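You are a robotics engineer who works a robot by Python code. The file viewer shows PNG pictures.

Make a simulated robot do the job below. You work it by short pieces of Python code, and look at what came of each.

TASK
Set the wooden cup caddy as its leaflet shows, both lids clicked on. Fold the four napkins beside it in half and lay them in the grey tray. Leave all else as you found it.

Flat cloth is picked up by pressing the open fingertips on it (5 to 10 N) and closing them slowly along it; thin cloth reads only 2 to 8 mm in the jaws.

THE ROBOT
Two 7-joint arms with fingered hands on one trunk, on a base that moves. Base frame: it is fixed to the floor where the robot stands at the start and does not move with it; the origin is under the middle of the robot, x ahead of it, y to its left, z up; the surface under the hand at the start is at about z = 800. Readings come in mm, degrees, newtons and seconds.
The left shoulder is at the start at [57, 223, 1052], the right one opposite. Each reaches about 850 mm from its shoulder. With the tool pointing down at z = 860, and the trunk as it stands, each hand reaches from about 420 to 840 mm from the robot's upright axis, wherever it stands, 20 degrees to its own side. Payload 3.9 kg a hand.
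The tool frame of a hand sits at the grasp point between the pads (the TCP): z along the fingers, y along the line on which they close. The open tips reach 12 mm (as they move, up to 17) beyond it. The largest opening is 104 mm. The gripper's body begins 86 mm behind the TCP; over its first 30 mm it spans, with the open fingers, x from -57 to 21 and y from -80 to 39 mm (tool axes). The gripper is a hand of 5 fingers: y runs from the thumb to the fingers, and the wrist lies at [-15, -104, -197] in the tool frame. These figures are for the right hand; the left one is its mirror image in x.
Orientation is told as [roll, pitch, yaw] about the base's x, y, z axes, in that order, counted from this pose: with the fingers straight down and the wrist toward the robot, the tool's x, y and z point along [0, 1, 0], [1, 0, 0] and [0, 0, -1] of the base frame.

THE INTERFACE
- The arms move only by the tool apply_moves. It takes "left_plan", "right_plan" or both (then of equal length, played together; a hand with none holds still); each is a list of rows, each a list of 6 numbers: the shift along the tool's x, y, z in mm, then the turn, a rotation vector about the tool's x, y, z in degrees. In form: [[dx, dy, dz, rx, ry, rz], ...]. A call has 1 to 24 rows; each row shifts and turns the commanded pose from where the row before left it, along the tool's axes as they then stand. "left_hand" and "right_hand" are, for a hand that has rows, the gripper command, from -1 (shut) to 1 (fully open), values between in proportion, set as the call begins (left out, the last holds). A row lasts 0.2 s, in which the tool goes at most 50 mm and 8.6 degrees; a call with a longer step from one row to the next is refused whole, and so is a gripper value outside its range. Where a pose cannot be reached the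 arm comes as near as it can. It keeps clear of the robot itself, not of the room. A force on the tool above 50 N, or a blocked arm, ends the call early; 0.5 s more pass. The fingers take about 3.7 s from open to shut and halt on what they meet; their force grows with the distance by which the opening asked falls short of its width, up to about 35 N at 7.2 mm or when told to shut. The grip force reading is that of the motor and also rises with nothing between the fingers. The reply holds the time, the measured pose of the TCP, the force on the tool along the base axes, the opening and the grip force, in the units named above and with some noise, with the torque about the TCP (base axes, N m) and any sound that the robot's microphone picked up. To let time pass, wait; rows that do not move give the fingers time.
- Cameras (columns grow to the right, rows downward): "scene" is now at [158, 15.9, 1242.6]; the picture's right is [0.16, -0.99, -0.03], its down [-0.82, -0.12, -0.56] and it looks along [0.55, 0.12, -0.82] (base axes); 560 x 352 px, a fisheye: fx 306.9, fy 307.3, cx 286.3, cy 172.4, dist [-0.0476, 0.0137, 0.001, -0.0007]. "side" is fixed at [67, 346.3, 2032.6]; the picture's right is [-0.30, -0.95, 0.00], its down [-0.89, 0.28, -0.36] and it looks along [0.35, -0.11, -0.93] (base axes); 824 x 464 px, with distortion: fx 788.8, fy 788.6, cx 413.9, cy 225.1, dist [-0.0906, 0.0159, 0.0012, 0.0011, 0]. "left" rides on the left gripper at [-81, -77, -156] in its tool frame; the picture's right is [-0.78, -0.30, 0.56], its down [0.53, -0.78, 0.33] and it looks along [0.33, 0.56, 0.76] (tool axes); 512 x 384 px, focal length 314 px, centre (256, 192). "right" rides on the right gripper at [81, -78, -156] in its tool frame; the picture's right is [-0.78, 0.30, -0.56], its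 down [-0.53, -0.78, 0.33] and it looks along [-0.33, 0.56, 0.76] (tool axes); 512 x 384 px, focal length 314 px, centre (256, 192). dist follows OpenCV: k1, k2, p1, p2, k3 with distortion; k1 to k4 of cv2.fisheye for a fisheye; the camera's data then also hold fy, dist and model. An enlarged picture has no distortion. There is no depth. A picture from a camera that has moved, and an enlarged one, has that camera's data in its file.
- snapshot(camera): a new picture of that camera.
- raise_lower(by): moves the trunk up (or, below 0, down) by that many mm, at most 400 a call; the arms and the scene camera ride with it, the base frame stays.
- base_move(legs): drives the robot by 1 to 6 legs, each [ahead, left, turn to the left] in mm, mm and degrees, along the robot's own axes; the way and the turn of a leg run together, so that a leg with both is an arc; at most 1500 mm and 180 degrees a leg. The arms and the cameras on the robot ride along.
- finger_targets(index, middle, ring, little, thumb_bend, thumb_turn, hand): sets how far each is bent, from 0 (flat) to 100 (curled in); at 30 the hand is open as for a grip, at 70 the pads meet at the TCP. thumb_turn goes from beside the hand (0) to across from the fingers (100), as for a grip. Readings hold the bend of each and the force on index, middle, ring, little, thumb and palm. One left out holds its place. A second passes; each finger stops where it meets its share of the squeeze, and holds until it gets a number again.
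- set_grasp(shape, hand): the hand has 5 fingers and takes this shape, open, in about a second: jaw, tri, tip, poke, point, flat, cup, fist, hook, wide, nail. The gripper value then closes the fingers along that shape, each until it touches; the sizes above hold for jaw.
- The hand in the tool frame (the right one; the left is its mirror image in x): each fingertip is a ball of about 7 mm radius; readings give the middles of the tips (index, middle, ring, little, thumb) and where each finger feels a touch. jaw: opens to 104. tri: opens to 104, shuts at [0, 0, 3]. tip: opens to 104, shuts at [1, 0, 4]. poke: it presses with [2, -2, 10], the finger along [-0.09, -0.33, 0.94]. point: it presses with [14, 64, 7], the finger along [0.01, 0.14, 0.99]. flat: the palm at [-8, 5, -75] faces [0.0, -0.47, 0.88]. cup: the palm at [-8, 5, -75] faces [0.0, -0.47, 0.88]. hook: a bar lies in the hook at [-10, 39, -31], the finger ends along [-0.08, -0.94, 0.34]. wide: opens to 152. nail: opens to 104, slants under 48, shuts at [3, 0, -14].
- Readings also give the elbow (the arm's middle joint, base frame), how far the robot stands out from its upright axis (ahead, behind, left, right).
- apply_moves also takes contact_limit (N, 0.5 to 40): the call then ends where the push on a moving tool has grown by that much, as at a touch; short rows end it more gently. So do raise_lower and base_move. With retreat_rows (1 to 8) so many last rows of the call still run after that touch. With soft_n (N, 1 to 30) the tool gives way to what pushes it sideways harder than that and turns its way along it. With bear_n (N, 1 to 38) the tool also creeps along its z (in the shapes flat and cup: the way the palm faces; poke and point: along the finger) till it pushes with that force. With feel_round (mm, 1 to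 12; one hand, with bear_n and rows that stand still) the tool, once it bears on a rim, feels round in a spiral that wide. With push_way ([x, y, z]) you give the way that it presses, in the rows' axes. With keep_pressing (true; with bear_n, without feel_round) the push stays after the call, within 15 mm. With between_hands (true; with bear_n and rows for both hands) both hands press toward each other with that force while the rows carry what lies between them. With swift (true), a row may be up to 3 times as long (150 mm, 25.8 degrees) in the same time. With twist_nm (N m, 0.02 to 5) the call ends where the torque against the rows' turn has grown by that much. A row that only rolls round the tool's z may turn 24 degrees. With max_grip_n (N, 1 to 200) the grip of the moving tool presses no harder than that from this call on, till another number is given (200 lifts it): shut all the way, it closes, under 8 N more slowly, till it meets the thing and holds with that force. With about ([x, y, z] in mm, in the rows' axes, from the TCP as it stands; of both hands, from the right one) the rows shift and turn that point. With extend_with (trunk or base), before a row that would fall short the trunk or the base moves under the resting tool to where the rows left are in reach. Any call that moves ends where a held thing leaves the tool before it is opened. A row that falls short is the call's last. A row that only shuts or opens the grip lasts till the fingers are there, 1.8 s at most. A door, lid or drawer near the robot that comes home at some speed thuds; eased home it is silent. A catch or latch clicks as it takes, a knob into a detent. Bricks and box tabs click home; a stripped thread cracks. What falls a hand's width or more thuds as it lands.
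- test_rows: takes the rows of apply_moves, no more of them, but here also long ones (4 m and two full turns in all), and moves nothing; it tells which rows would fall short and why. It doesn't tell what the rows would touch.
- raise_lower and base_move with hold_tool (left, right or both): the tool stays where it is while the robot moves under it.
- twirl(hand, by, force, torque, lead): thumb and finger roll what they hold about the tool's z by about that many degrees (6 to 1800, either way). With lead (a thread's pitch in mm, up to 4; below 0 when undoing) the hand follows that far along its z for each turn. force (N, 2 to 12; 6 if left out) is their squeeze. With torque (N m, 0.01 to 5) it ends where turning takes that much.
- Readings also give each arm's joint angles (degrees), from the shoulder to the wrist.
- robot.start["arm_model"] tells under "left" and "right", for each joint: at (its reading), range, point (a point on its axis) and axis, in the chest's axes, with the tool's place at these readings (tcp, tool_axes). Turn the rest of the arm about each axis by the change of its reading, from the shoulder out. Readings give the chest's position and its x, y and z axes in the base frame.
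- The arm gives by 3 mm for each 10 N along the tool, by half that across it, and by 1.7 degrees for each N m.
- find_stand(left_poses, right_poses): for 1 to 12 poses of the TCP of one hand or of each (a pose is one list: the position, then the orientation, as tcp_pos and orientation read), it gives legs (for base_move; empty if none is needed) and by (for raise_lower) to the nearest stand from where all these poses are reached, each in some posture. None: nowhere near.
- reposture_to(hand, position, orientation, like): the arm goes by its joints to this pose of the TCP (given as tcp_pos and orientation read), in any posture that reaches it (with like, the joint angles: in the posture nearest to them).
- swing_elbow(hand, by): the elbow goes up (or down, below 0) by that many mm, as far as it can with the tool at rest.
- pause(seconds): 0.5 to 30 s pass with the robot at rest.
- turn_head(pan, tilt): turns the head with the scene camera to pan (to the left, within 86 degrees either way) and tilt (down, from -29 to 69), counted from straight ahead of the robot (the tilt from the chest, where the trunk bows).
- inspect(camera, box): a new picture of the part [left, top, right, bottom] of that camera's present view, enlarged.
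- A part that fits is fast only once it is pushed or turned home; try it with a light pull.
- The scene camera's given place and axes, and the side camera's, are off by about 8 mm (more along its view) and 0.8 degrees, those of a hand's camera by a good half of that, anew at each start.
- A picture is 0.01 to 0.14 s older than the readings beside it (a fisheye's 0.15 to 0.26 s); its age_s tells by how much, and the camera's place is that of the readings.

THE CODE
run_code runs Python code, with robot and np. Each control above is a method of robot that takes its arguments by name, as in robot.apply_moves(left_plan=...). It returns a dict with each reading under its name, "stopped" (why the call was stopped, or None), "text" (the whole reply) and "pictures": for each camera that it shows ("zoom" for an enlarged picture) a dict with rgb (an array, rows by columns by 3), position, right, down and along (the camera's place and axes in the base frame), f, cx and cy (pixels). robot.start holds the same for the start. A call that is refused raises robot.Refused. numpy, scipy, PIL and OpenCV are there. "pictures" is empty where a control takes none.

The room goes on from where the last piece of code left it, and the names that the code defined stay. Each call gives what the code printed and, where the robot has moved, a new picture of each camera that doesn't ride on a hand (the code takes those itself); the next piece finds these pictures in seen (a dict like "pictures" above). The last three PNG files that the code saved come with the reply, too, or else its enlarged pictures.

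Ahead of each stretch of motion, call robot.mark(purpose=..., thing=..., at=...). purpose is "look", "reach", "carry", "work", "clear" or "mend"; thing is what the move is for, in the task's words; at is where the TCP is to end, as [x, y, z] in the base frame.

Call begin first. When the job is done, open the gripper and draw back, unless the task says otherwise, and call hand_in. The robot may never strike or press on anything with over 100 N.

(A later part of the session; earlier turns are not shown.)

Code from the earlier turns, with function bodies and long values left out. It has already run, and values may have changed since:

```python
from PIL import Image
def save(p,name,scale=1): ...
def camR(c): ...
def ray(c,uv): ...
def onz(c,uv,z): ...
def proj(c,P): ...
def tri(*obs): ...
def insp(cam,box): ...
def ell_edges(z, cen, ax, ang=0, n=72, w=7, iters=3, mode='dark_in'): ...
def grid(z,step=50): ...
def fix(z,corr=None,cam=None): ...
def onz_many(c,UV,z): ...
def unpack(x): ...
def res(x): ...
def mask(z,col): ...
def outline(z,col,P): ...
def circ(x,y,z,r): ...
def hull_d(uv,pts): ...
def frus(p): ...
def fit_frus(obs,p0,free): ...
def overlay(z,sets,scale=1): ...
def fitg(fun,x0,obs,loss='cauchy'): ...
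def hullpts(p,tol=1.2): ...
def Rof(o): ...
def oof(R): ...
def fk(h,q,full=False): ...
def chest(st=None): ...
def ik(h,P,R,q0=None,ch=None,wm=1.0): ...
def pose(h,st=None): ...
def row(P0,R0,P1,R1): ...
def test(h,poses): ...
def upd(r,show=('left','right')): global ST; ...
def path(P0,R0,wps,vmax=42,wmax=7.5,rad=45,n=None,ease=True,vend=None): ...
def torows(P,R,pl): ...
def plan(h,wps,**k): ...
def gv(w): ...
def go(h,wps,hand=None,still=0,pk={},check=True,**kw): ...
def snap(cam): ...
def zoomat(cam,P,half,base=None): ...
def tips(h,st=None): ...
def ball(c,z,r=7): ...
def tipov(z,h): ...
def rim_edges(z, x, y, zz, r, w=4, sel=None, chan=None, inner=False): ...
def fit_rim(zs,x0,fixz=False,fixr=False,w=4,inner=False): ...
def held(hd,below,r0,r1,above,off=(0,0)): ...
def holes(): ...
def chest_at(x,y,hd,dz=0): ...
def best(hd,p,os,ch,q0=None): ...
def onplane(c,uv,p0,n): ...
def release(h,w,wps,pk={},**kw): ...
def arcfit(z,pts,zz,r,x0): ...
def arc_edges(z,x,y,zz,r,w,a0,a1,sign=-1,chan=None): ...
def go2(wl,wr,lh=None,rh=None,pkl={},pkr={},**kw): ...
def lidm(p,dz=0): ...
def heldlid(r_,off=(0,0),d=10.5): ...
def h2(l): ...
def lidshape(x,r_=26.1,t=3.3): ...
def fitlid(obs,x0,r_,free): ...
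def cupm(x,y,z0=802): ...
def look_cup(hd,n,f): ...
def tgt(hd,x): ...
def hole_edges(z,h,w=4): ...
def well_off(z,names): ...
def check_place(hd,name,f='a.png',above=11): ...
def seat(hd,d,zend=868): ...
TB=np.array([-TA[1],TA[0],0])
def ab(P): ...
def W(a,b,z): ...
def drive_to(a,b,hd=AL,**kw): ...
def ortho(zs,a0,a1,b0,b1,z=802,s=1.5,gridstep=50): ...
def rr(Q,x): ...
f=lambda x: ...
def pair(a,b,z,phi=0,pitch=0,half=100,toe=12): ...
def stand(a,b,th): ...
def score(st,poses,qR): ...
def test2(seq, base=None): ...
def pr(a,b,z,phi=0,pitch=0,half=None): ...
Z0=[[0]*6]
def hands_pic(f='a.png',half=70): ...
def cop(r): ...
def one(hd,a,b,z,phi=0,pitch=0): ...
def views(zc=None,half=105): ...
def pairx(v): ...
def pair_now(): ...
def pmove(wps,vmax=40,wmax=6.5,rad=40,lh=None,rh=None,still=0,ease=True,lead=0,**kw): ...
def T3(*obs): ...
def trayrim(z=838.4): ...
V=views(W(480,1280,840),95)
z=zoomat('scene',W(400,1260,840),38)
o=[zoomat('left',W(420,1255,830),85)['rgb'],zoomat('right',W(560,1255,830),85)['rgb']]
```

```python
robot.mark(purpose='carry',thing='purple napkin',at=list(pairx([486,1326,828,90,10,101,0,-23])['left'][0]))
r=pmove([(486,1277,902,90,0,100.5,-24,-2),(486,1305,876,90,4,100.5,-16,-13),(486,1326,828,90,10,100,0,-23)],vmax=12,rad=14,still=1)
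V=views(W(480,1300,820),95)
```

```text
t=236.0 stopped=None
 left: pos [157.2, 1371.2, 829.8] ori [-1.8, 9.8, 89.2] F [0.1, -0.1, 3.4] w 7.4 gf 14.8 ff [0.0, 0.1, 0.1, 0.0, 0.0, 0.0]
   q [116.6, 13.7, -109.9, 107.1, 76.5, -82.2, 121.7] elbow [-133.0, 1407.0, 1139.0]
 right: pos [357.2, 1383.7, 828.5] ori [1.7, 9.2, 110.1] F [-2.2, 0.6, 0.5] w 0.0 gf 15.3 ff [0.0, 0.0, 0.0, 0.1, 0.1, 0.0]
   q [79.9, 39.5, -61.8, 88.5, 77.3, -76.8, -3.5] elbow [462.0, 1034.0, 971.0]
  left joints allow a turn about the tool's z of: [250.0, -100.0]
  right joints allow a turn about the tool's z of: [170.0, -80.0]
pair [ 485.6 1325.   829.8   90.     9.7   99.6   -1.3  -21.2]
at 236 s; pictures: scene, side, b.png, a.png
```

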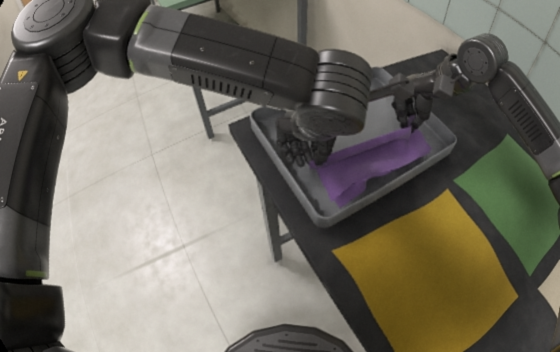

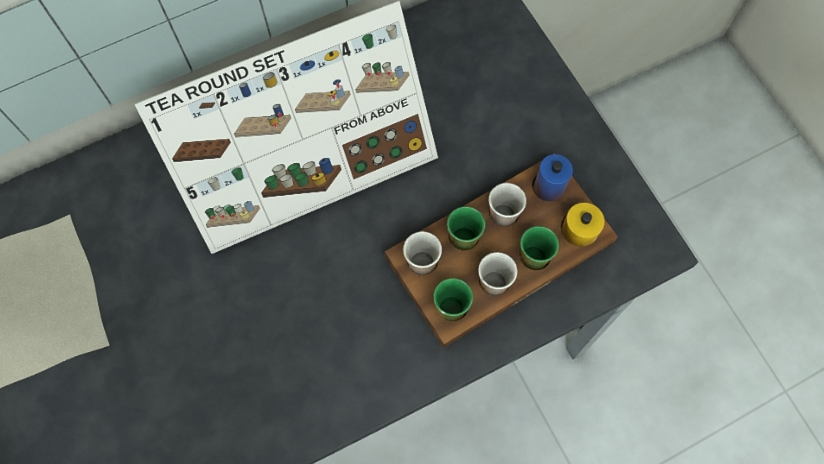

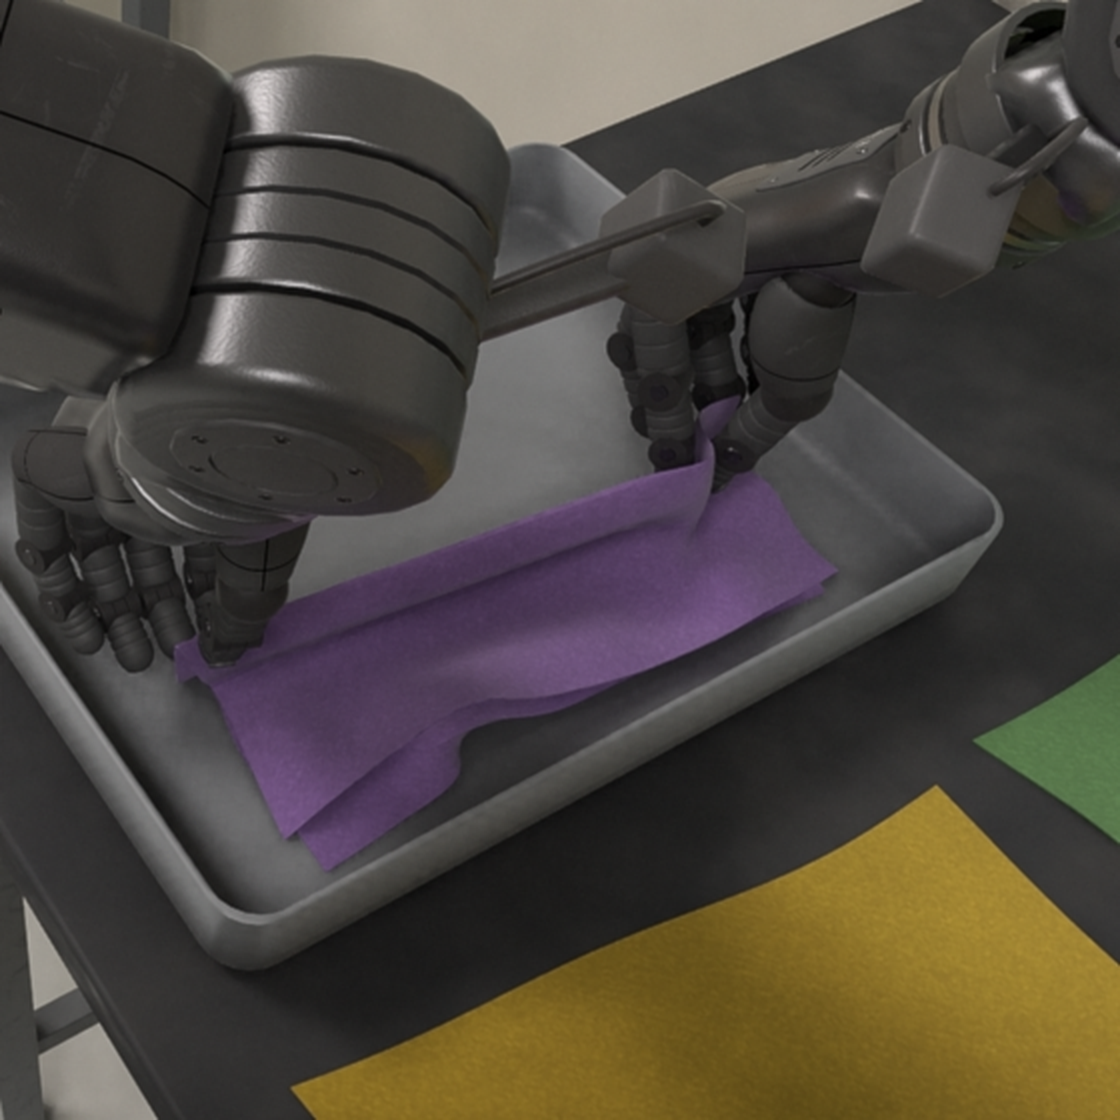

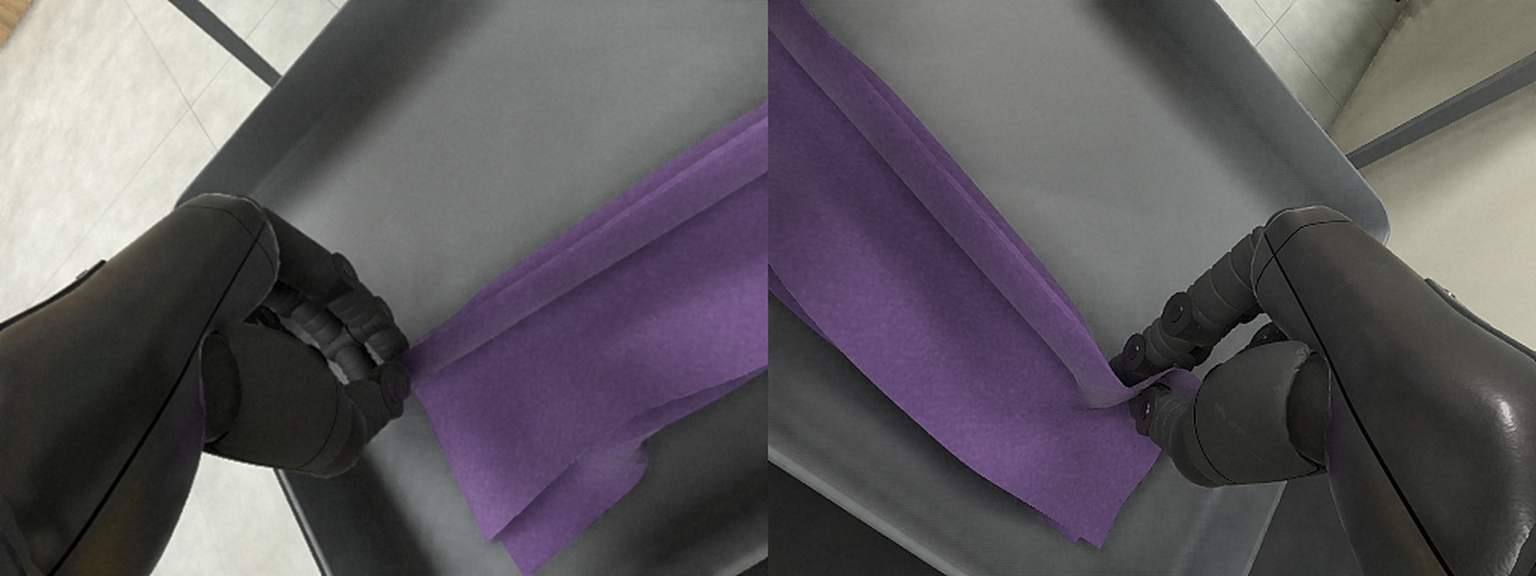

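```python
robot.mark(purpose='clear',thing='purple napkin',at=list(pairx([486,1360,900,90,0,101,0,0])['left'][0]))
r=upd(robot.apply_moves(left_plan=Z0*2,right_plan=Z0*2,left_hand=gv(36),right_hand=gv(36)))
V=views(W(480,1300,820),95)
```

```text
t=237.4 stopped=None
 left: pos [157.2, 1371.2, 828.4] ori [-1.7, 9.7, 89.2] F [0.1, 0.3, -0.1] w 34.8 gf 0.0 ff [0.1, 0.1, 0.0, 0.0, 0.0, 0.1]
   q [116.6, 13.7, -110.0, 107.2, 76.3, -82.2, 122.0] elbow [-133.0, 1407.0, 1139.0]
 right: pos [357.9, 1383.8, 828.4] ori [1.8, 9.2, 110.1] F [-0.6, 0.4, -0.6] w 35.5 gf 0.0 ff [0.0, 0.1, 0.0, 0.1, 0.0, 0.0]
   q [79.9, 39.6, -61.7, 88.6, 77.4, -76.8, -3.5] elbow [462.0, 1033.0, 971.0]
  left_mean force: [0.28, 0.2, 0.83]
  right_mean force: [-1.15, 0.29, -0.05]
  left joints allow a turn about the tool's z of: [250.0, -100.0]
  right joints allow a turn about the tool's z of: [170.0, -80.0]
at 237 s; pictures: scene, side, b.png, a.png
```

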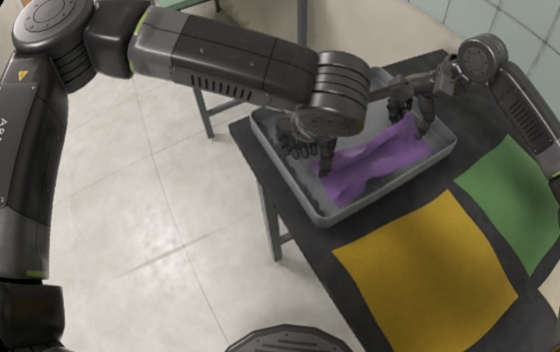

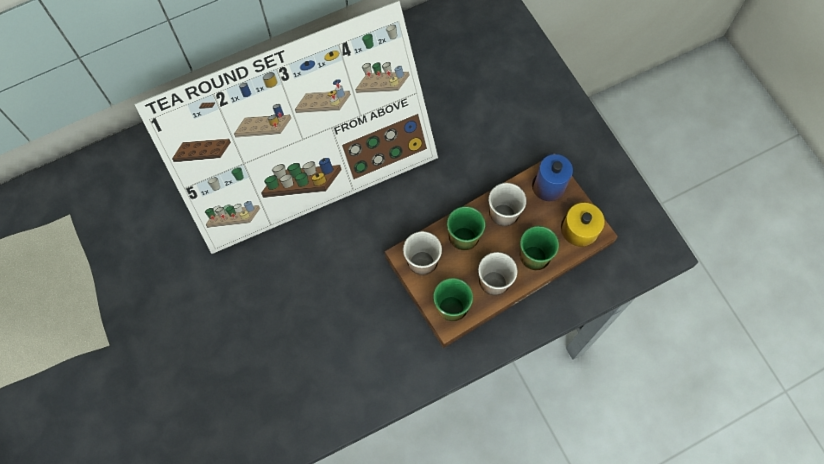

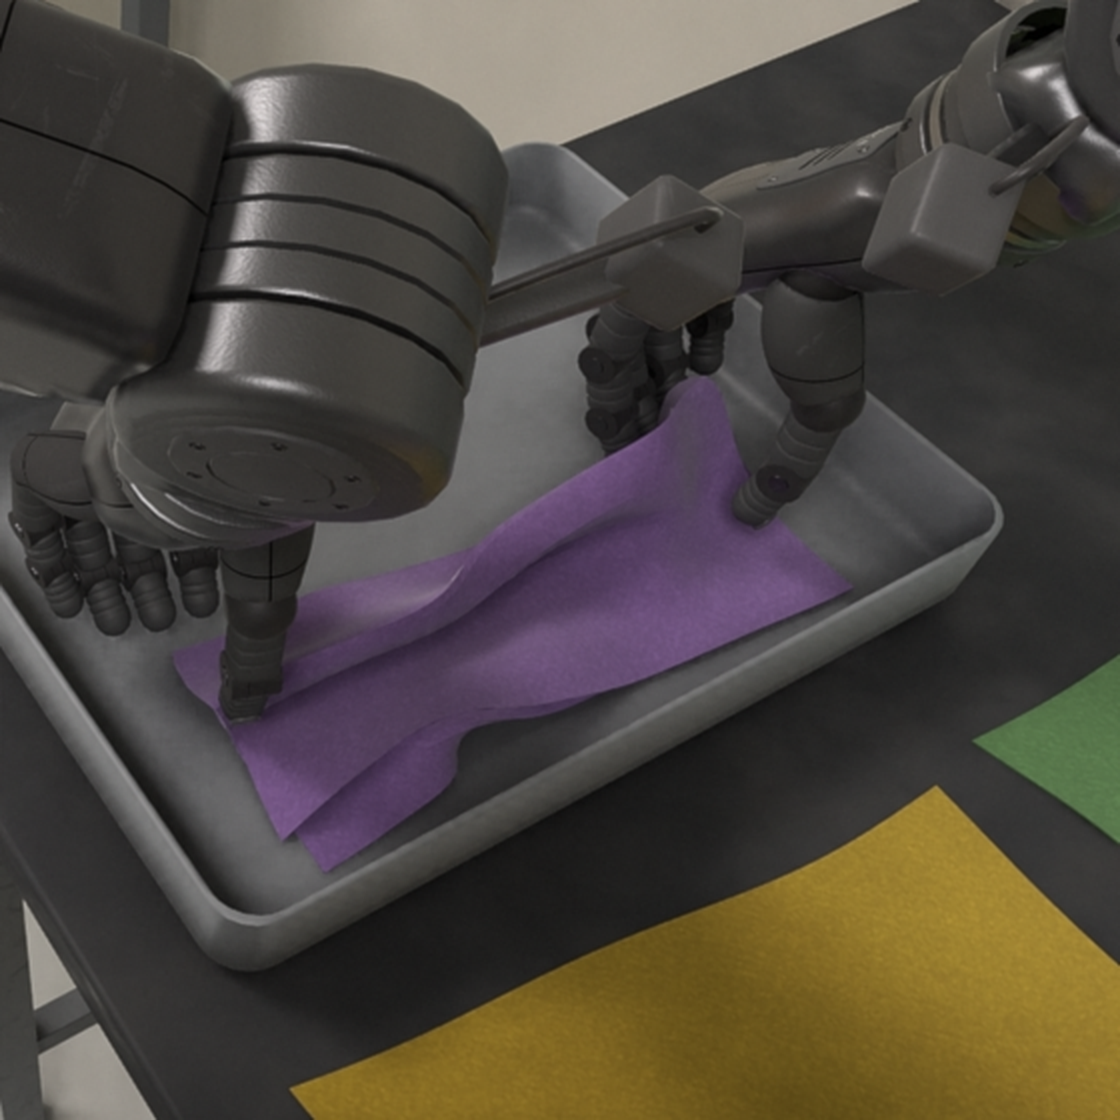

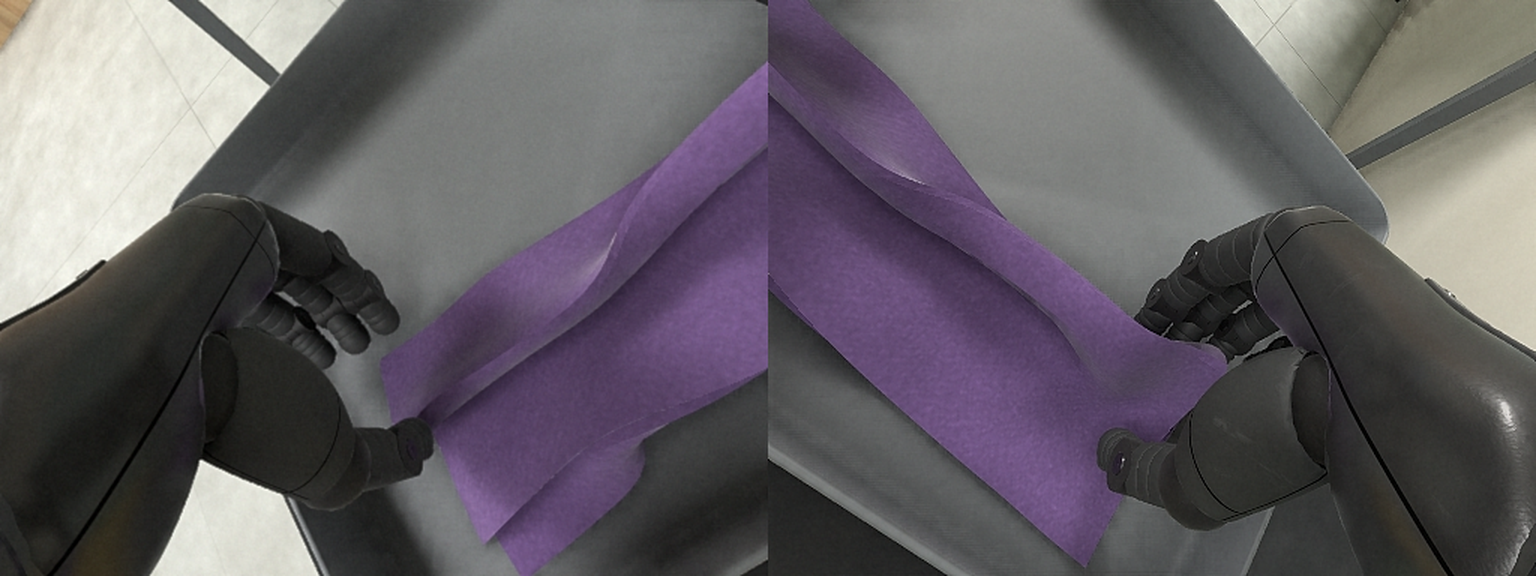

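```python
import inspect as _i
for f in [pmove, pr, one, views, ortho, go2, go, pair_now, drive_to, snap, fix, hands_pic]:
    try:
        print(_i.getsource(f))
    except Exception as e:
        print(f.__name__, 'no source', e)
print(pair_now())
L,R,Z=views(W(490,1325,820),220)
```

```text
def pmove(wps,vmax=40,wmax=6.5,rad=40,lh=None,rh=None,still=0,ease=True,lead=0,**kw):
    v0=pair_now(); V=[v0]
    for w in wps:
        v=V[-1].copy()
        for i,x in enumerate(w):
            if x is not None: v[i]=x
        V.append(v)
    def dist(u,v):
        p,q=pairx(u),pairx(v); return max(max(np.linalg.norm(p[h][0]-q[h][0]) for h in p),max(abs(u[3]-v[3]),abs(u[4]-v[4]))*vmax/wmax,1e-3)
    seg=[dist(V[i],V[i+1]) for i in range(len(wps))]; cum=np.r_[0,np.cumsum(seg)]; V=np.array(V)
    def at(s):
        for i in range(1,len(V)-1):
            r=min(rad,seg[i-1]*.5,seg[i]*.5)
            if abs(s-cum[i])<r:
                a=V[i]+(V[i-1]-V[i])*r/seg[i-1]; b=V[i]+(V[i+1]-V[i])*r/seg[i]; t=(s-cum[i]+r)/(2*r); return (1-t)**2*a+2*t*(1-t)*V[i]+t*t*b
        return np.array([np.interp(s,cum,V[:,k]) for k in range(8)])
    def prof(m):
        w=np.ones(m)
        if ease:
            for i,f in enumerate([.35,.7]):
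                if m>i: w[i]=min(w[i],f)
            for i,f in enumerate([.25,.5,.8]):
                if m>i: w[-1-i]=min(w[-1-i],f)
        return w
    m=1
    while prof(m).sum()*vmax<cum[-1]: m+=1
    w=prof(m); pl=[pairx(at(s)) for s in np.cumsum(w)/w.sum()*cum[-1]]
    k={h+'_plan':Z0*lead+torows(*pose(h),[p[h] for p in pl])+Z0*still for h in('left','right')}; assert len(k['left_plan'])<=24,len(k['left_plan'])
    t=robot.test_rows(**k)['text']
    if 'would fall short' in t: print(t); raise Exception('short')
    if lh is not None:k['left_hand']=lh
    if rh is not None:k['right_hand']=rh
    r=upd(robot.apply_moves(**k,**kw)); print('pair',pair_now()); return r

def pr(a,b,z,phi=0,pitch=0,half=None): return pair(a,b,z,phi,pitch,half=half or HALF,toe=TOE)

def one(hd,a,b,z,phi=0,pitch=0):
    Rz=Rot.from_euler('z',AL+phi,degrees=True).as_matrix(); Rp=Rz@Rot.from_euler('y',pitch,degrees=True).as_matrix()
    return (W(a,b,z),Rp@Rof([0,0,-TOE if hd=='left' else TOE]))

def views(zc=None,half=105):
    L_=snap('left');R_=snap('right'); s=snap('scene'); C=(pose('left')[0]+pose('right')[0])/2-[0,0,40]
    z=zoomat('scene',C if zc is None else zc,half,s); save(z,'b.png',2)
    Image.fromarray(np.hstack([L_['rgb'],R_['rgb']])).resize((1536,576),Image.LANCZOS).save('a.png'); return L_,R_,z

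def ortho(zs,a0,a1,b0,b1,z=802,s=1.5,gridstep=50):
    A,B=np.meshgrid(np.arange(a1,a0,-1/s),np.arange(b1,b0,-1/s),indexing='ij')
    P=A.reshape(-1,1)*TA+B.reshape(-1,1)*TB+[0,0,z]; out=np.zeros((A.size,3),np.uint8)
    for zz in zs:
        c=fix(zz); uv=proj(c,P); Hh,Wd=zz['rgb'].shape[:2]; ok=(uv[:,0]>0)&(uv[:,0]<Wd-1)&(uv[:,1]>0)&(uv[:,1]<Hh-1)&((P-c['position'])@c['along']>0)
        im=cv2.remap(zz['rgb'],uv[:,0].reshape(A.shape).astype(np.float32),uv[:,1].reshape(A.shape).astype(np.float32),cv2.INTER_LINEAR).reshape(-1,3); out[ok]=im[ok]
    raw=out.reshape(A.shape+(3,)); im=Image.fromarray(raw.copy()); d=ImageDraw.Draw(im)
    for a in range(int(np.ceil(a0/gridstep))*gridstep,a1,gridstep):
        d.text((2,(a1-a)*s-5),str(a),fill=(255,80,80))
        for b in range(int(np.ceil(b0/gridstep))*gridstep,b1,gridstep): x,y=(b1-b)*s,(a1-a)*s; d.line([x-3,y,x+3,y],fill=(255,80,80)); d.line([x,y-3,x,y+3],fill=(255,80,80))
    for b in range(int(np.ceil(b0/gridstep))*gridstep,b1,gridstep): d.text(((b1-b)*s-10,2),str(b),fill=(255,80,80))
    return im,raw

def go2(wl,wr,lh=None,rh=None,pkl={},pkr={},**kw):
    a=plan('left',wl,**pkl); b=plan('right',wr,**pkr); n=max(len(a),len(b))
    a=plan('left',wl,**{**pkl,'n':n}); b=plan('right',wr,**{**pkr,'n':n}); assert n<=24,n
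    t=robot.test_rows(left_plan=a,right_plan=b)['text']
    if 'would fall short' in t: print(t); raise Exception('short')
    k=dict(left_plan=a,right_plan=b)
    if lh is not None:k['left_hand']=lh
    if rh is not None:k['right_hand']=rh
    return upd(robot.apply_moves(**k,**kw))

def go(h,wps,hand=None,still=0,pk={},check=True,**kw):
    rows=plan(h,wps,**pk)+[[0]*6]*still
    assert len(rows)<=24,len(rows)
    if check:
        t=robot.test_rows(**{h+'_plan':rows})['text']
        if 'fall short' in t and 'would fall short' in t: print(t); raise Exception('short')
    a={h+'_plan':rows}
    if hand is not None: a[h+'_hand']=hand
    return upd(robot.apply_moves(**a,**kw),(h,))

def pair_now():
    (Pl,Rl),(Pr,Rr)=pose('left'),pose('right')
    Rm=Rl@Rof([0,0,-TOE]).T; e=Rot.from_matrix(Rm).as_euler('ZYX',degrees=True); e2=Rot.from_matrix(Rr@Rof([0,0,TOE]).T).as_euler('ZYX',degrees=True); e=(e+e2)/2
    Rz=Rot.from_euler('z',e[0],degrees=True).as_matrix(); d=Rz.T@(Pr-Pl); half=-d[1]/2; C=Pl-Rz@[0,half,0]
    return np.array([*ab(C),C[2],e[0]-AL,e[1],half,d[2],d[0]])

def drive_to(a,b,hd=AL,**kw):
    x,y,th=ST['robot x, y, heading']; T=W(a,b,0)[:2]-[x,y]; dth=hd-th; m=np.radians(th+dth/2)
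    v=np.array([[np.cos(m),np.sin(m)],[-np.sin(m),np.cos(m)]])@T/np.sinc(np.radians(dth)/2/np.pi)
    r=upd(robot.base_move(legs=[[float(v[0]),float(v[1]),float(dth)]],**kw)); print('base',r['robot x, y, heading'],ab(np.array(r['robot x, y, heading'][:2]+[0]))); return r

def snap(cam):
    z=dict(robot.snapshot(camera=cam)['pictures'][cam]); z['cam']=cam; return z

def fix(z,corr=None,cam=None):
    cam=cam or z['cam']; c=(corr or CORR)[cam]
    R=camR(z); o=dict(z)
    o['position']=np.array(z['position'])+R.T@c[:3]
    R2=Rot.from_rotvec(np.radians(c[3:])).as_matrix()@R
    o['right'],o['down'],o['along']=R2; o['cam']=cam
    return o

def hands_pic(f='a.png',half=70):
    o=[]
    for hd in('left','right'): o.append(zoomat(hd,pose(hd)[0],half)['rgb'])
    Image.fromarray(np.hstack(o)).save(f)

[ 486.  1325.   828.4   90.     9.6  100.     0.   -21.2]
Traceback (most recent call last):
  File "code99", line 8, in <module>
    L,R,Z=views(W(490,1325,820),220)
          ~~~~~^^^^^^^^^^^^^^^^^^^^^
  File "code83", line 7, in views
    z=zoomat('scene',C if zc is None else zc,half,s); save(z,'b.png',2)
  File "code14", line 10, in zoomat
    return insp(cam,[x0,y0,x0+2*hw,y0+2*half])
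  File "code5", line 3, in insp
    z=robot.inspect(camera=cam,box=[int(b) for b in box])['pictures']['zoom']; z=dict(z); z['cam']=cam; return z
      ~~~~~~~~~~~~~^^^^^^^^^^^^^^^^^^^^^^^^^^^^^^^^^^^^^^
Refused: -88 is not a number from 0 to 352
at 237 s; pictures: none, as the robot has not moved
```

```python
L,R,Z=views(W(490,1325,820),110)
```

```text
at 237 s; pictures: b.png, a.png
```

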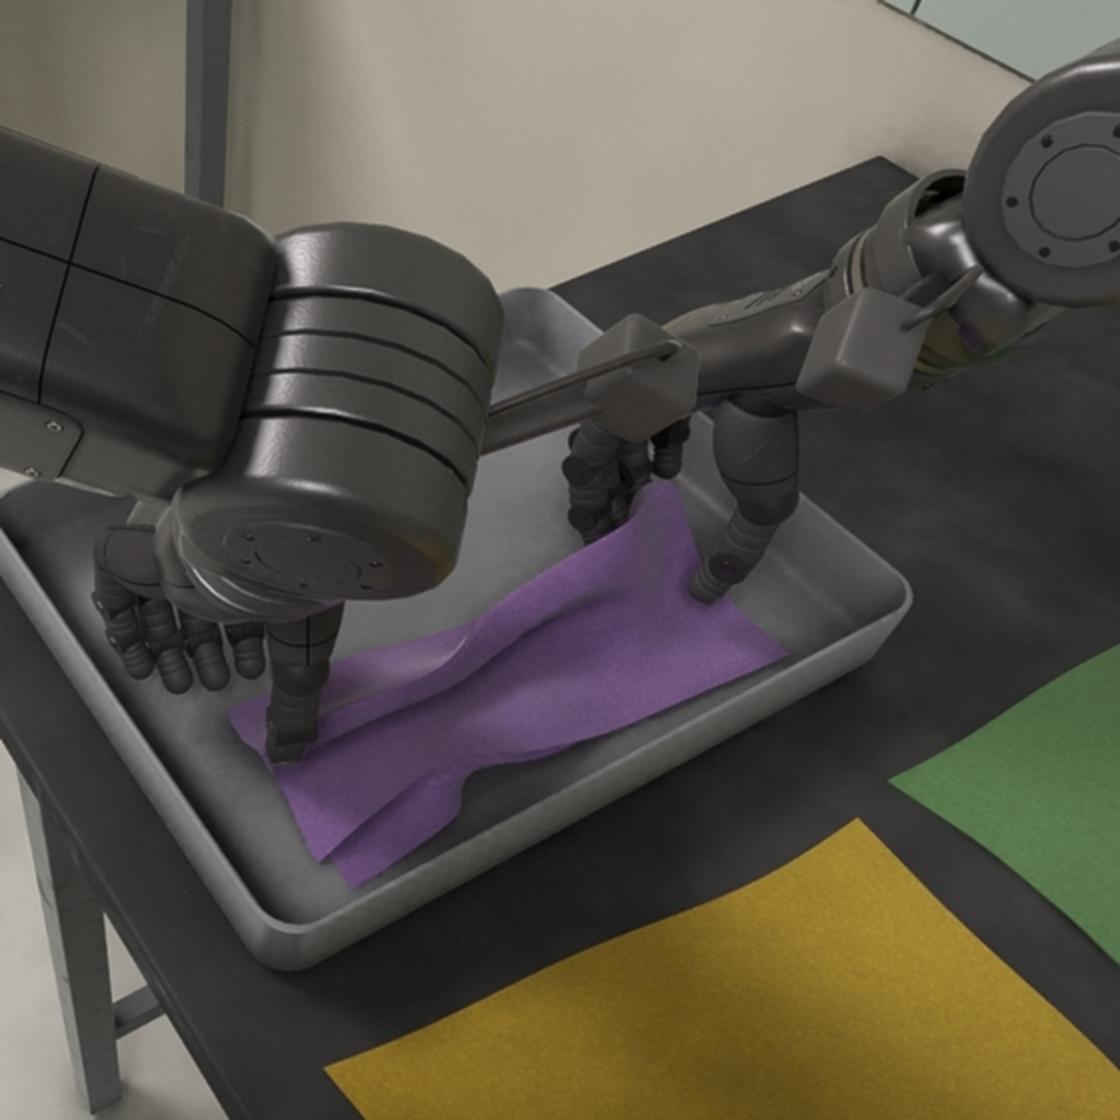

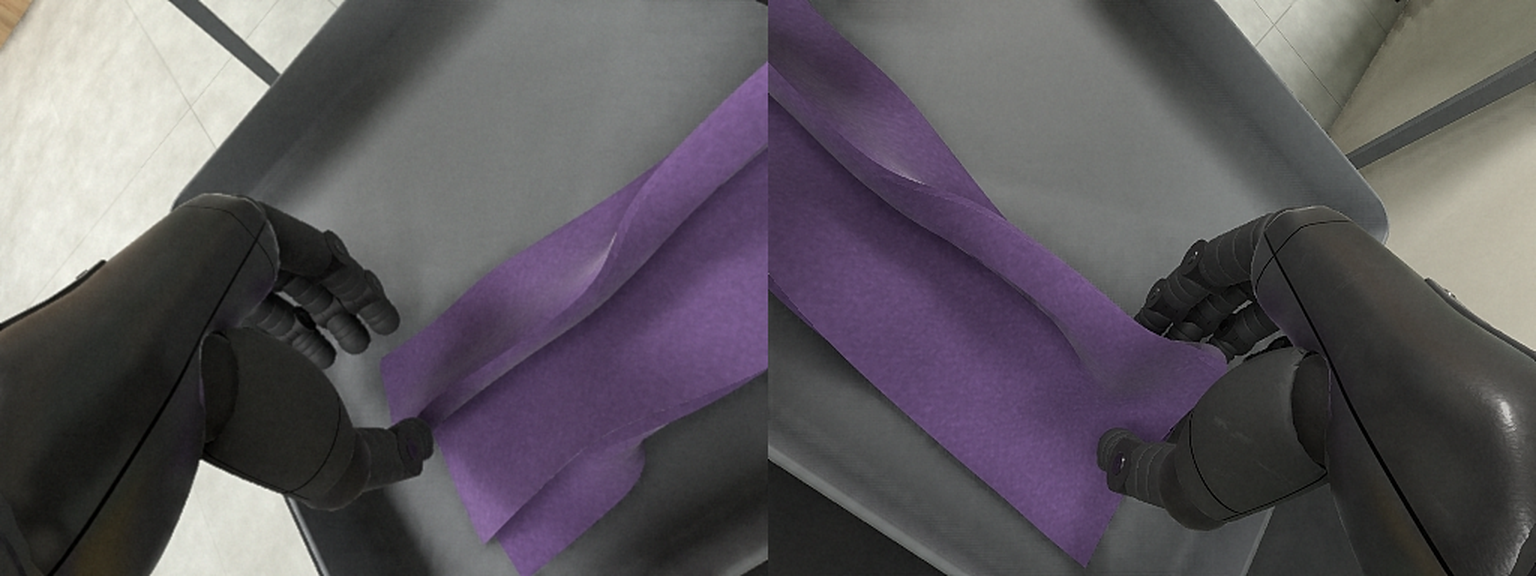

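```python
for h in('left','right'):
    print(h); 
    try: print(tips(h))
    except Exception as e: print(e)
zl=zoomat('left',W(385,1315,812),60); zr=zoomat('right',W(400,1315,812),60)
save(zl,'a.png',1); 
sd=zoomat('side',W(490,1325,812),60); save(sd,'b.png',1)
zs=zoomat('scene',W(390,1305,812),40); save(zs,'c.png',1)
print(zl['rgb'].shape, zs['rgb'].shape)
```

```text
left
[[ 163.8 1395.6  820.3]
 [ 146.8 1395.8  819.9]
 [ 128.9 1396.7  823.1]
 [ 114.1 1400.8  833.8]
 [ 156.5 1344.6  829.8]]
right
[[ 344.1 1404.7  821.2]
 [ 360.6 1410.1  820.2]
 [ 374.6 1416.8  822.8]
 [ 388.3 1425.8  834. ]
 [ 366.8 1360.   829.2]]
(384, 512, 3) (560, 560, 3)
at 237 s; pictures: a.png, b.png, c.png
```

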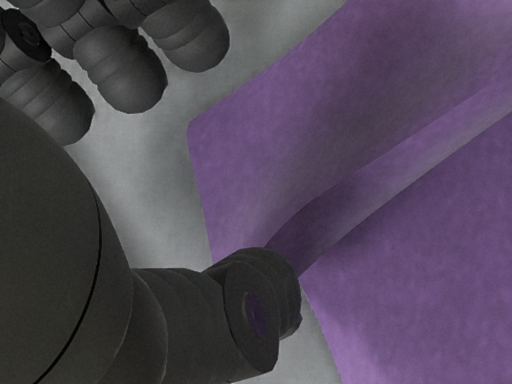

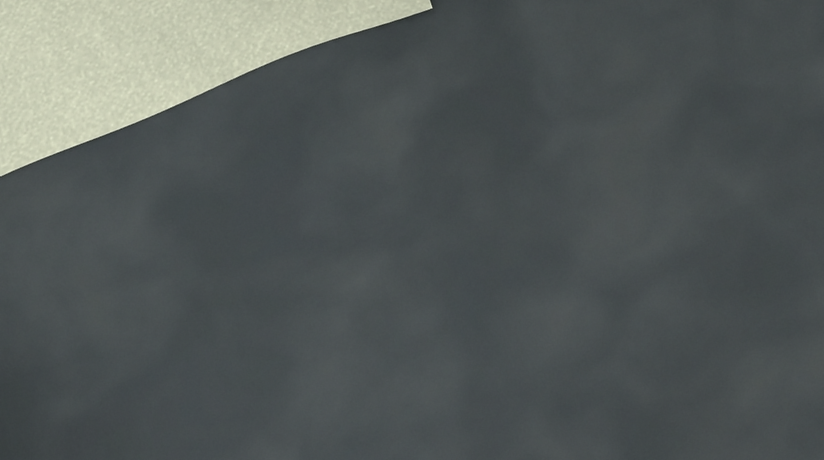

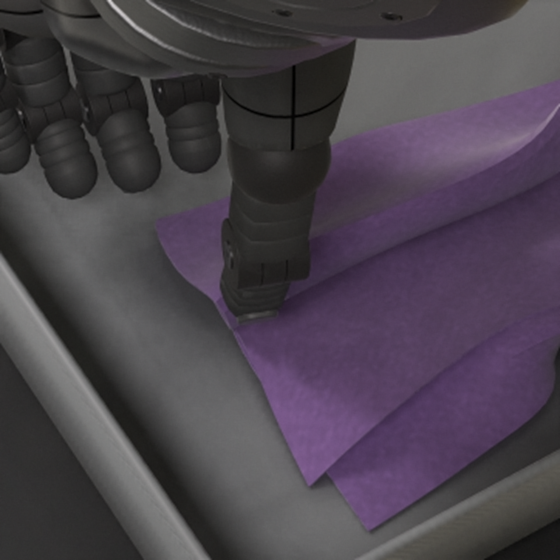

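```python
P,R=pose('right')
T1=P+TB*50; T2=P+TB*68+[0,0,22]
robot.mark(purpose='clear',thing='purple napkin',at=[float(x) for x in T2])
go('right',[(T1,None),(T2,None)],pk=dict(vmax=14,rad=10))
L,R_,Z=views(W(490,1315,820),90)
```

```text
t=239.3 stopped=None
 right: pos [345.6, 1450.7, 850.0] ori [2.0, 9.4, 110.3] F [-0.7, 0.2, -0.3] w 35.5 gf 0.1 ff [0.0, 0.0, 0.0, 0.0, 0.0, 0.0]
   q [86.2, 27.4, -63.5, 71.2, 77.5, -77.6, -8.0] elbow [428.0, 1097.0, 992.0]
  right joints allow a turn about the tool's z of: [140.0, -50.0]
at 239 s; pictures: scene, side, b.png, a.png
```

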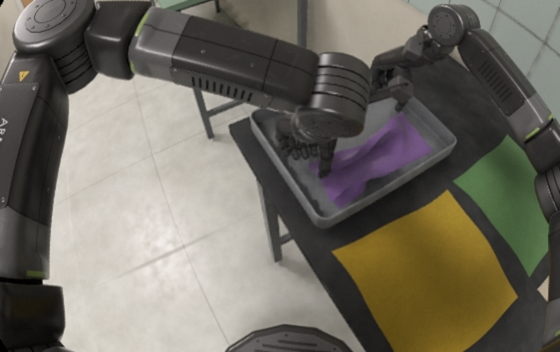

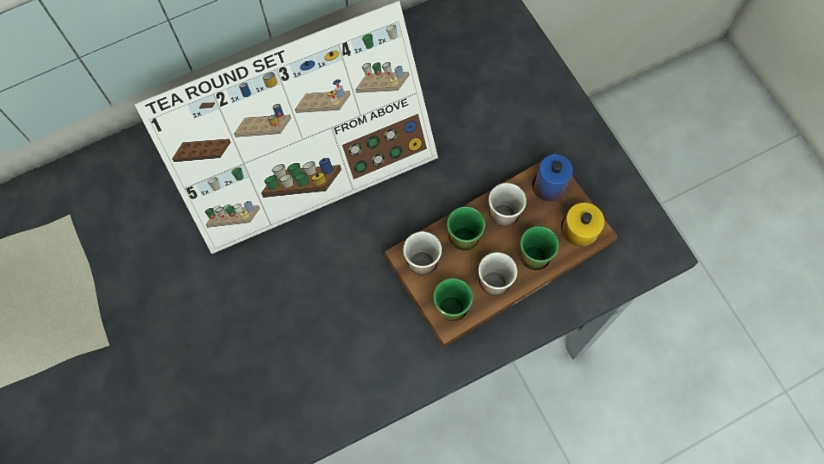

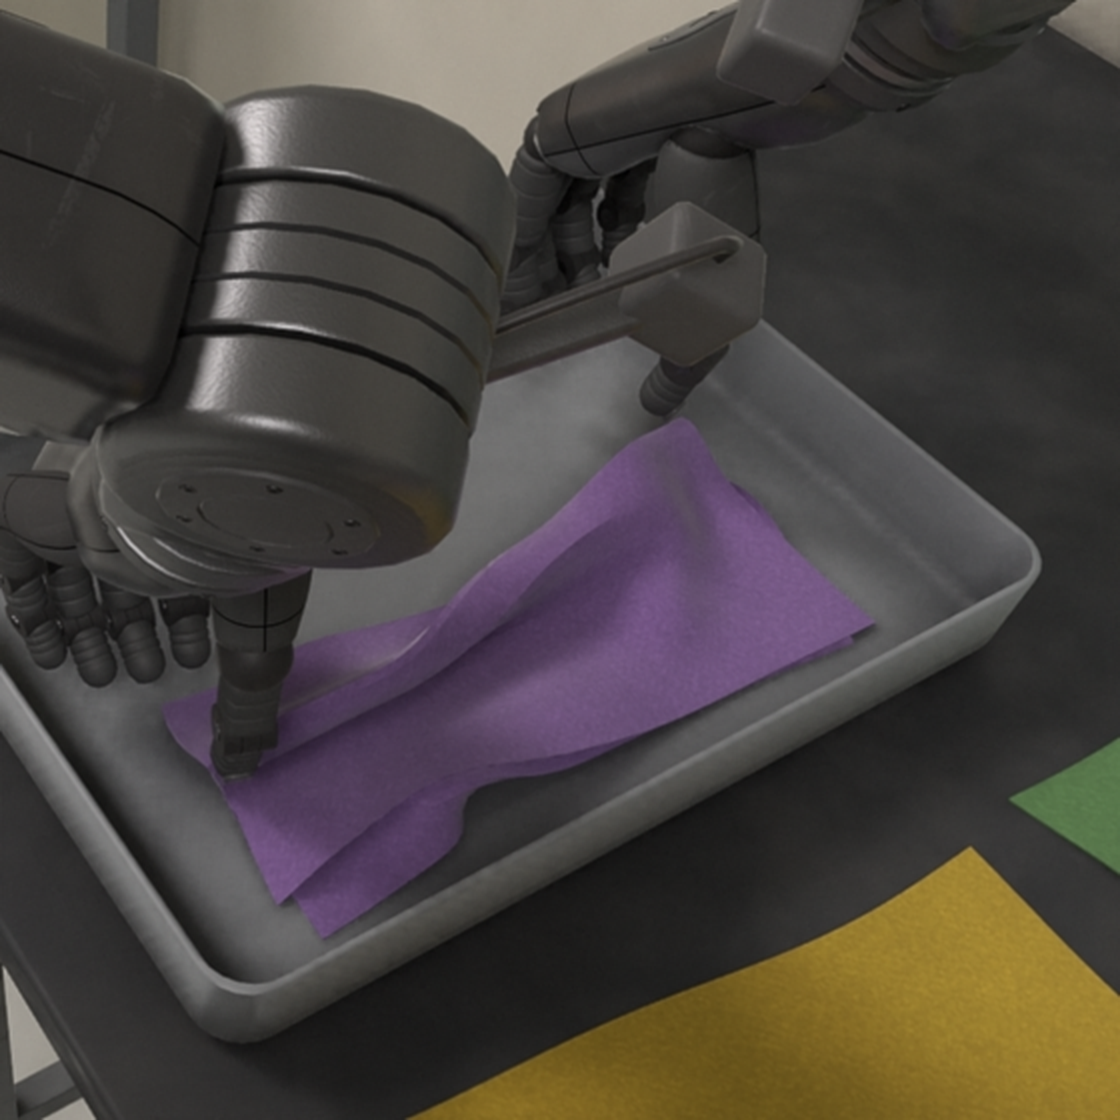

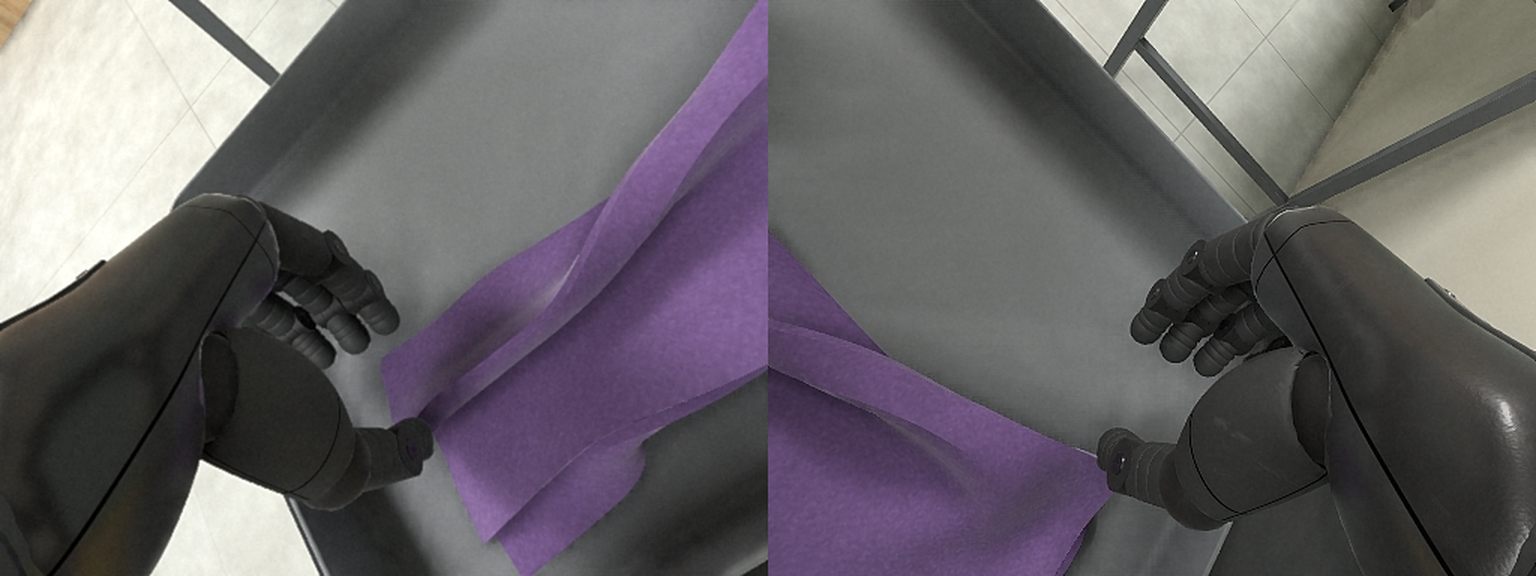

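```python
zr=zoomat('right',W(590,1320,820),110); zl=zoomat('left',W(480,1320,815),130)
Image.fromarray(np.hstack([zl['rgb'],zr['rgb']])).resize((1536,576),Image.LANCZOS).save('a.png')
zs=zoomat('scene',W(560,1315,820),45); save(zs,'b.png',2)
im,_=ortho([Z],330,660,1200,1420,z=808,s=3); im.save('c.png')
print(T3((Z,(685,420),2),(R_,(1105-768,456),1.5)))
print(tips('right'), ab(tips('right')[4]))
```

```text
(array([ 595., 1339.,  834.]), array([2.5, 2.5]))
[[ 331.7 1471.5  842.7]
 [ 348.2 1477.   841.7]
 [ 362.1 1483.7  844.3]
 [ 375.9 1492.8  855.3]
 [ 354.6 1426.9  850.9]] [ 589.9 1346.8]
at 239 s; pictures: a.png, b.png, c.png
```

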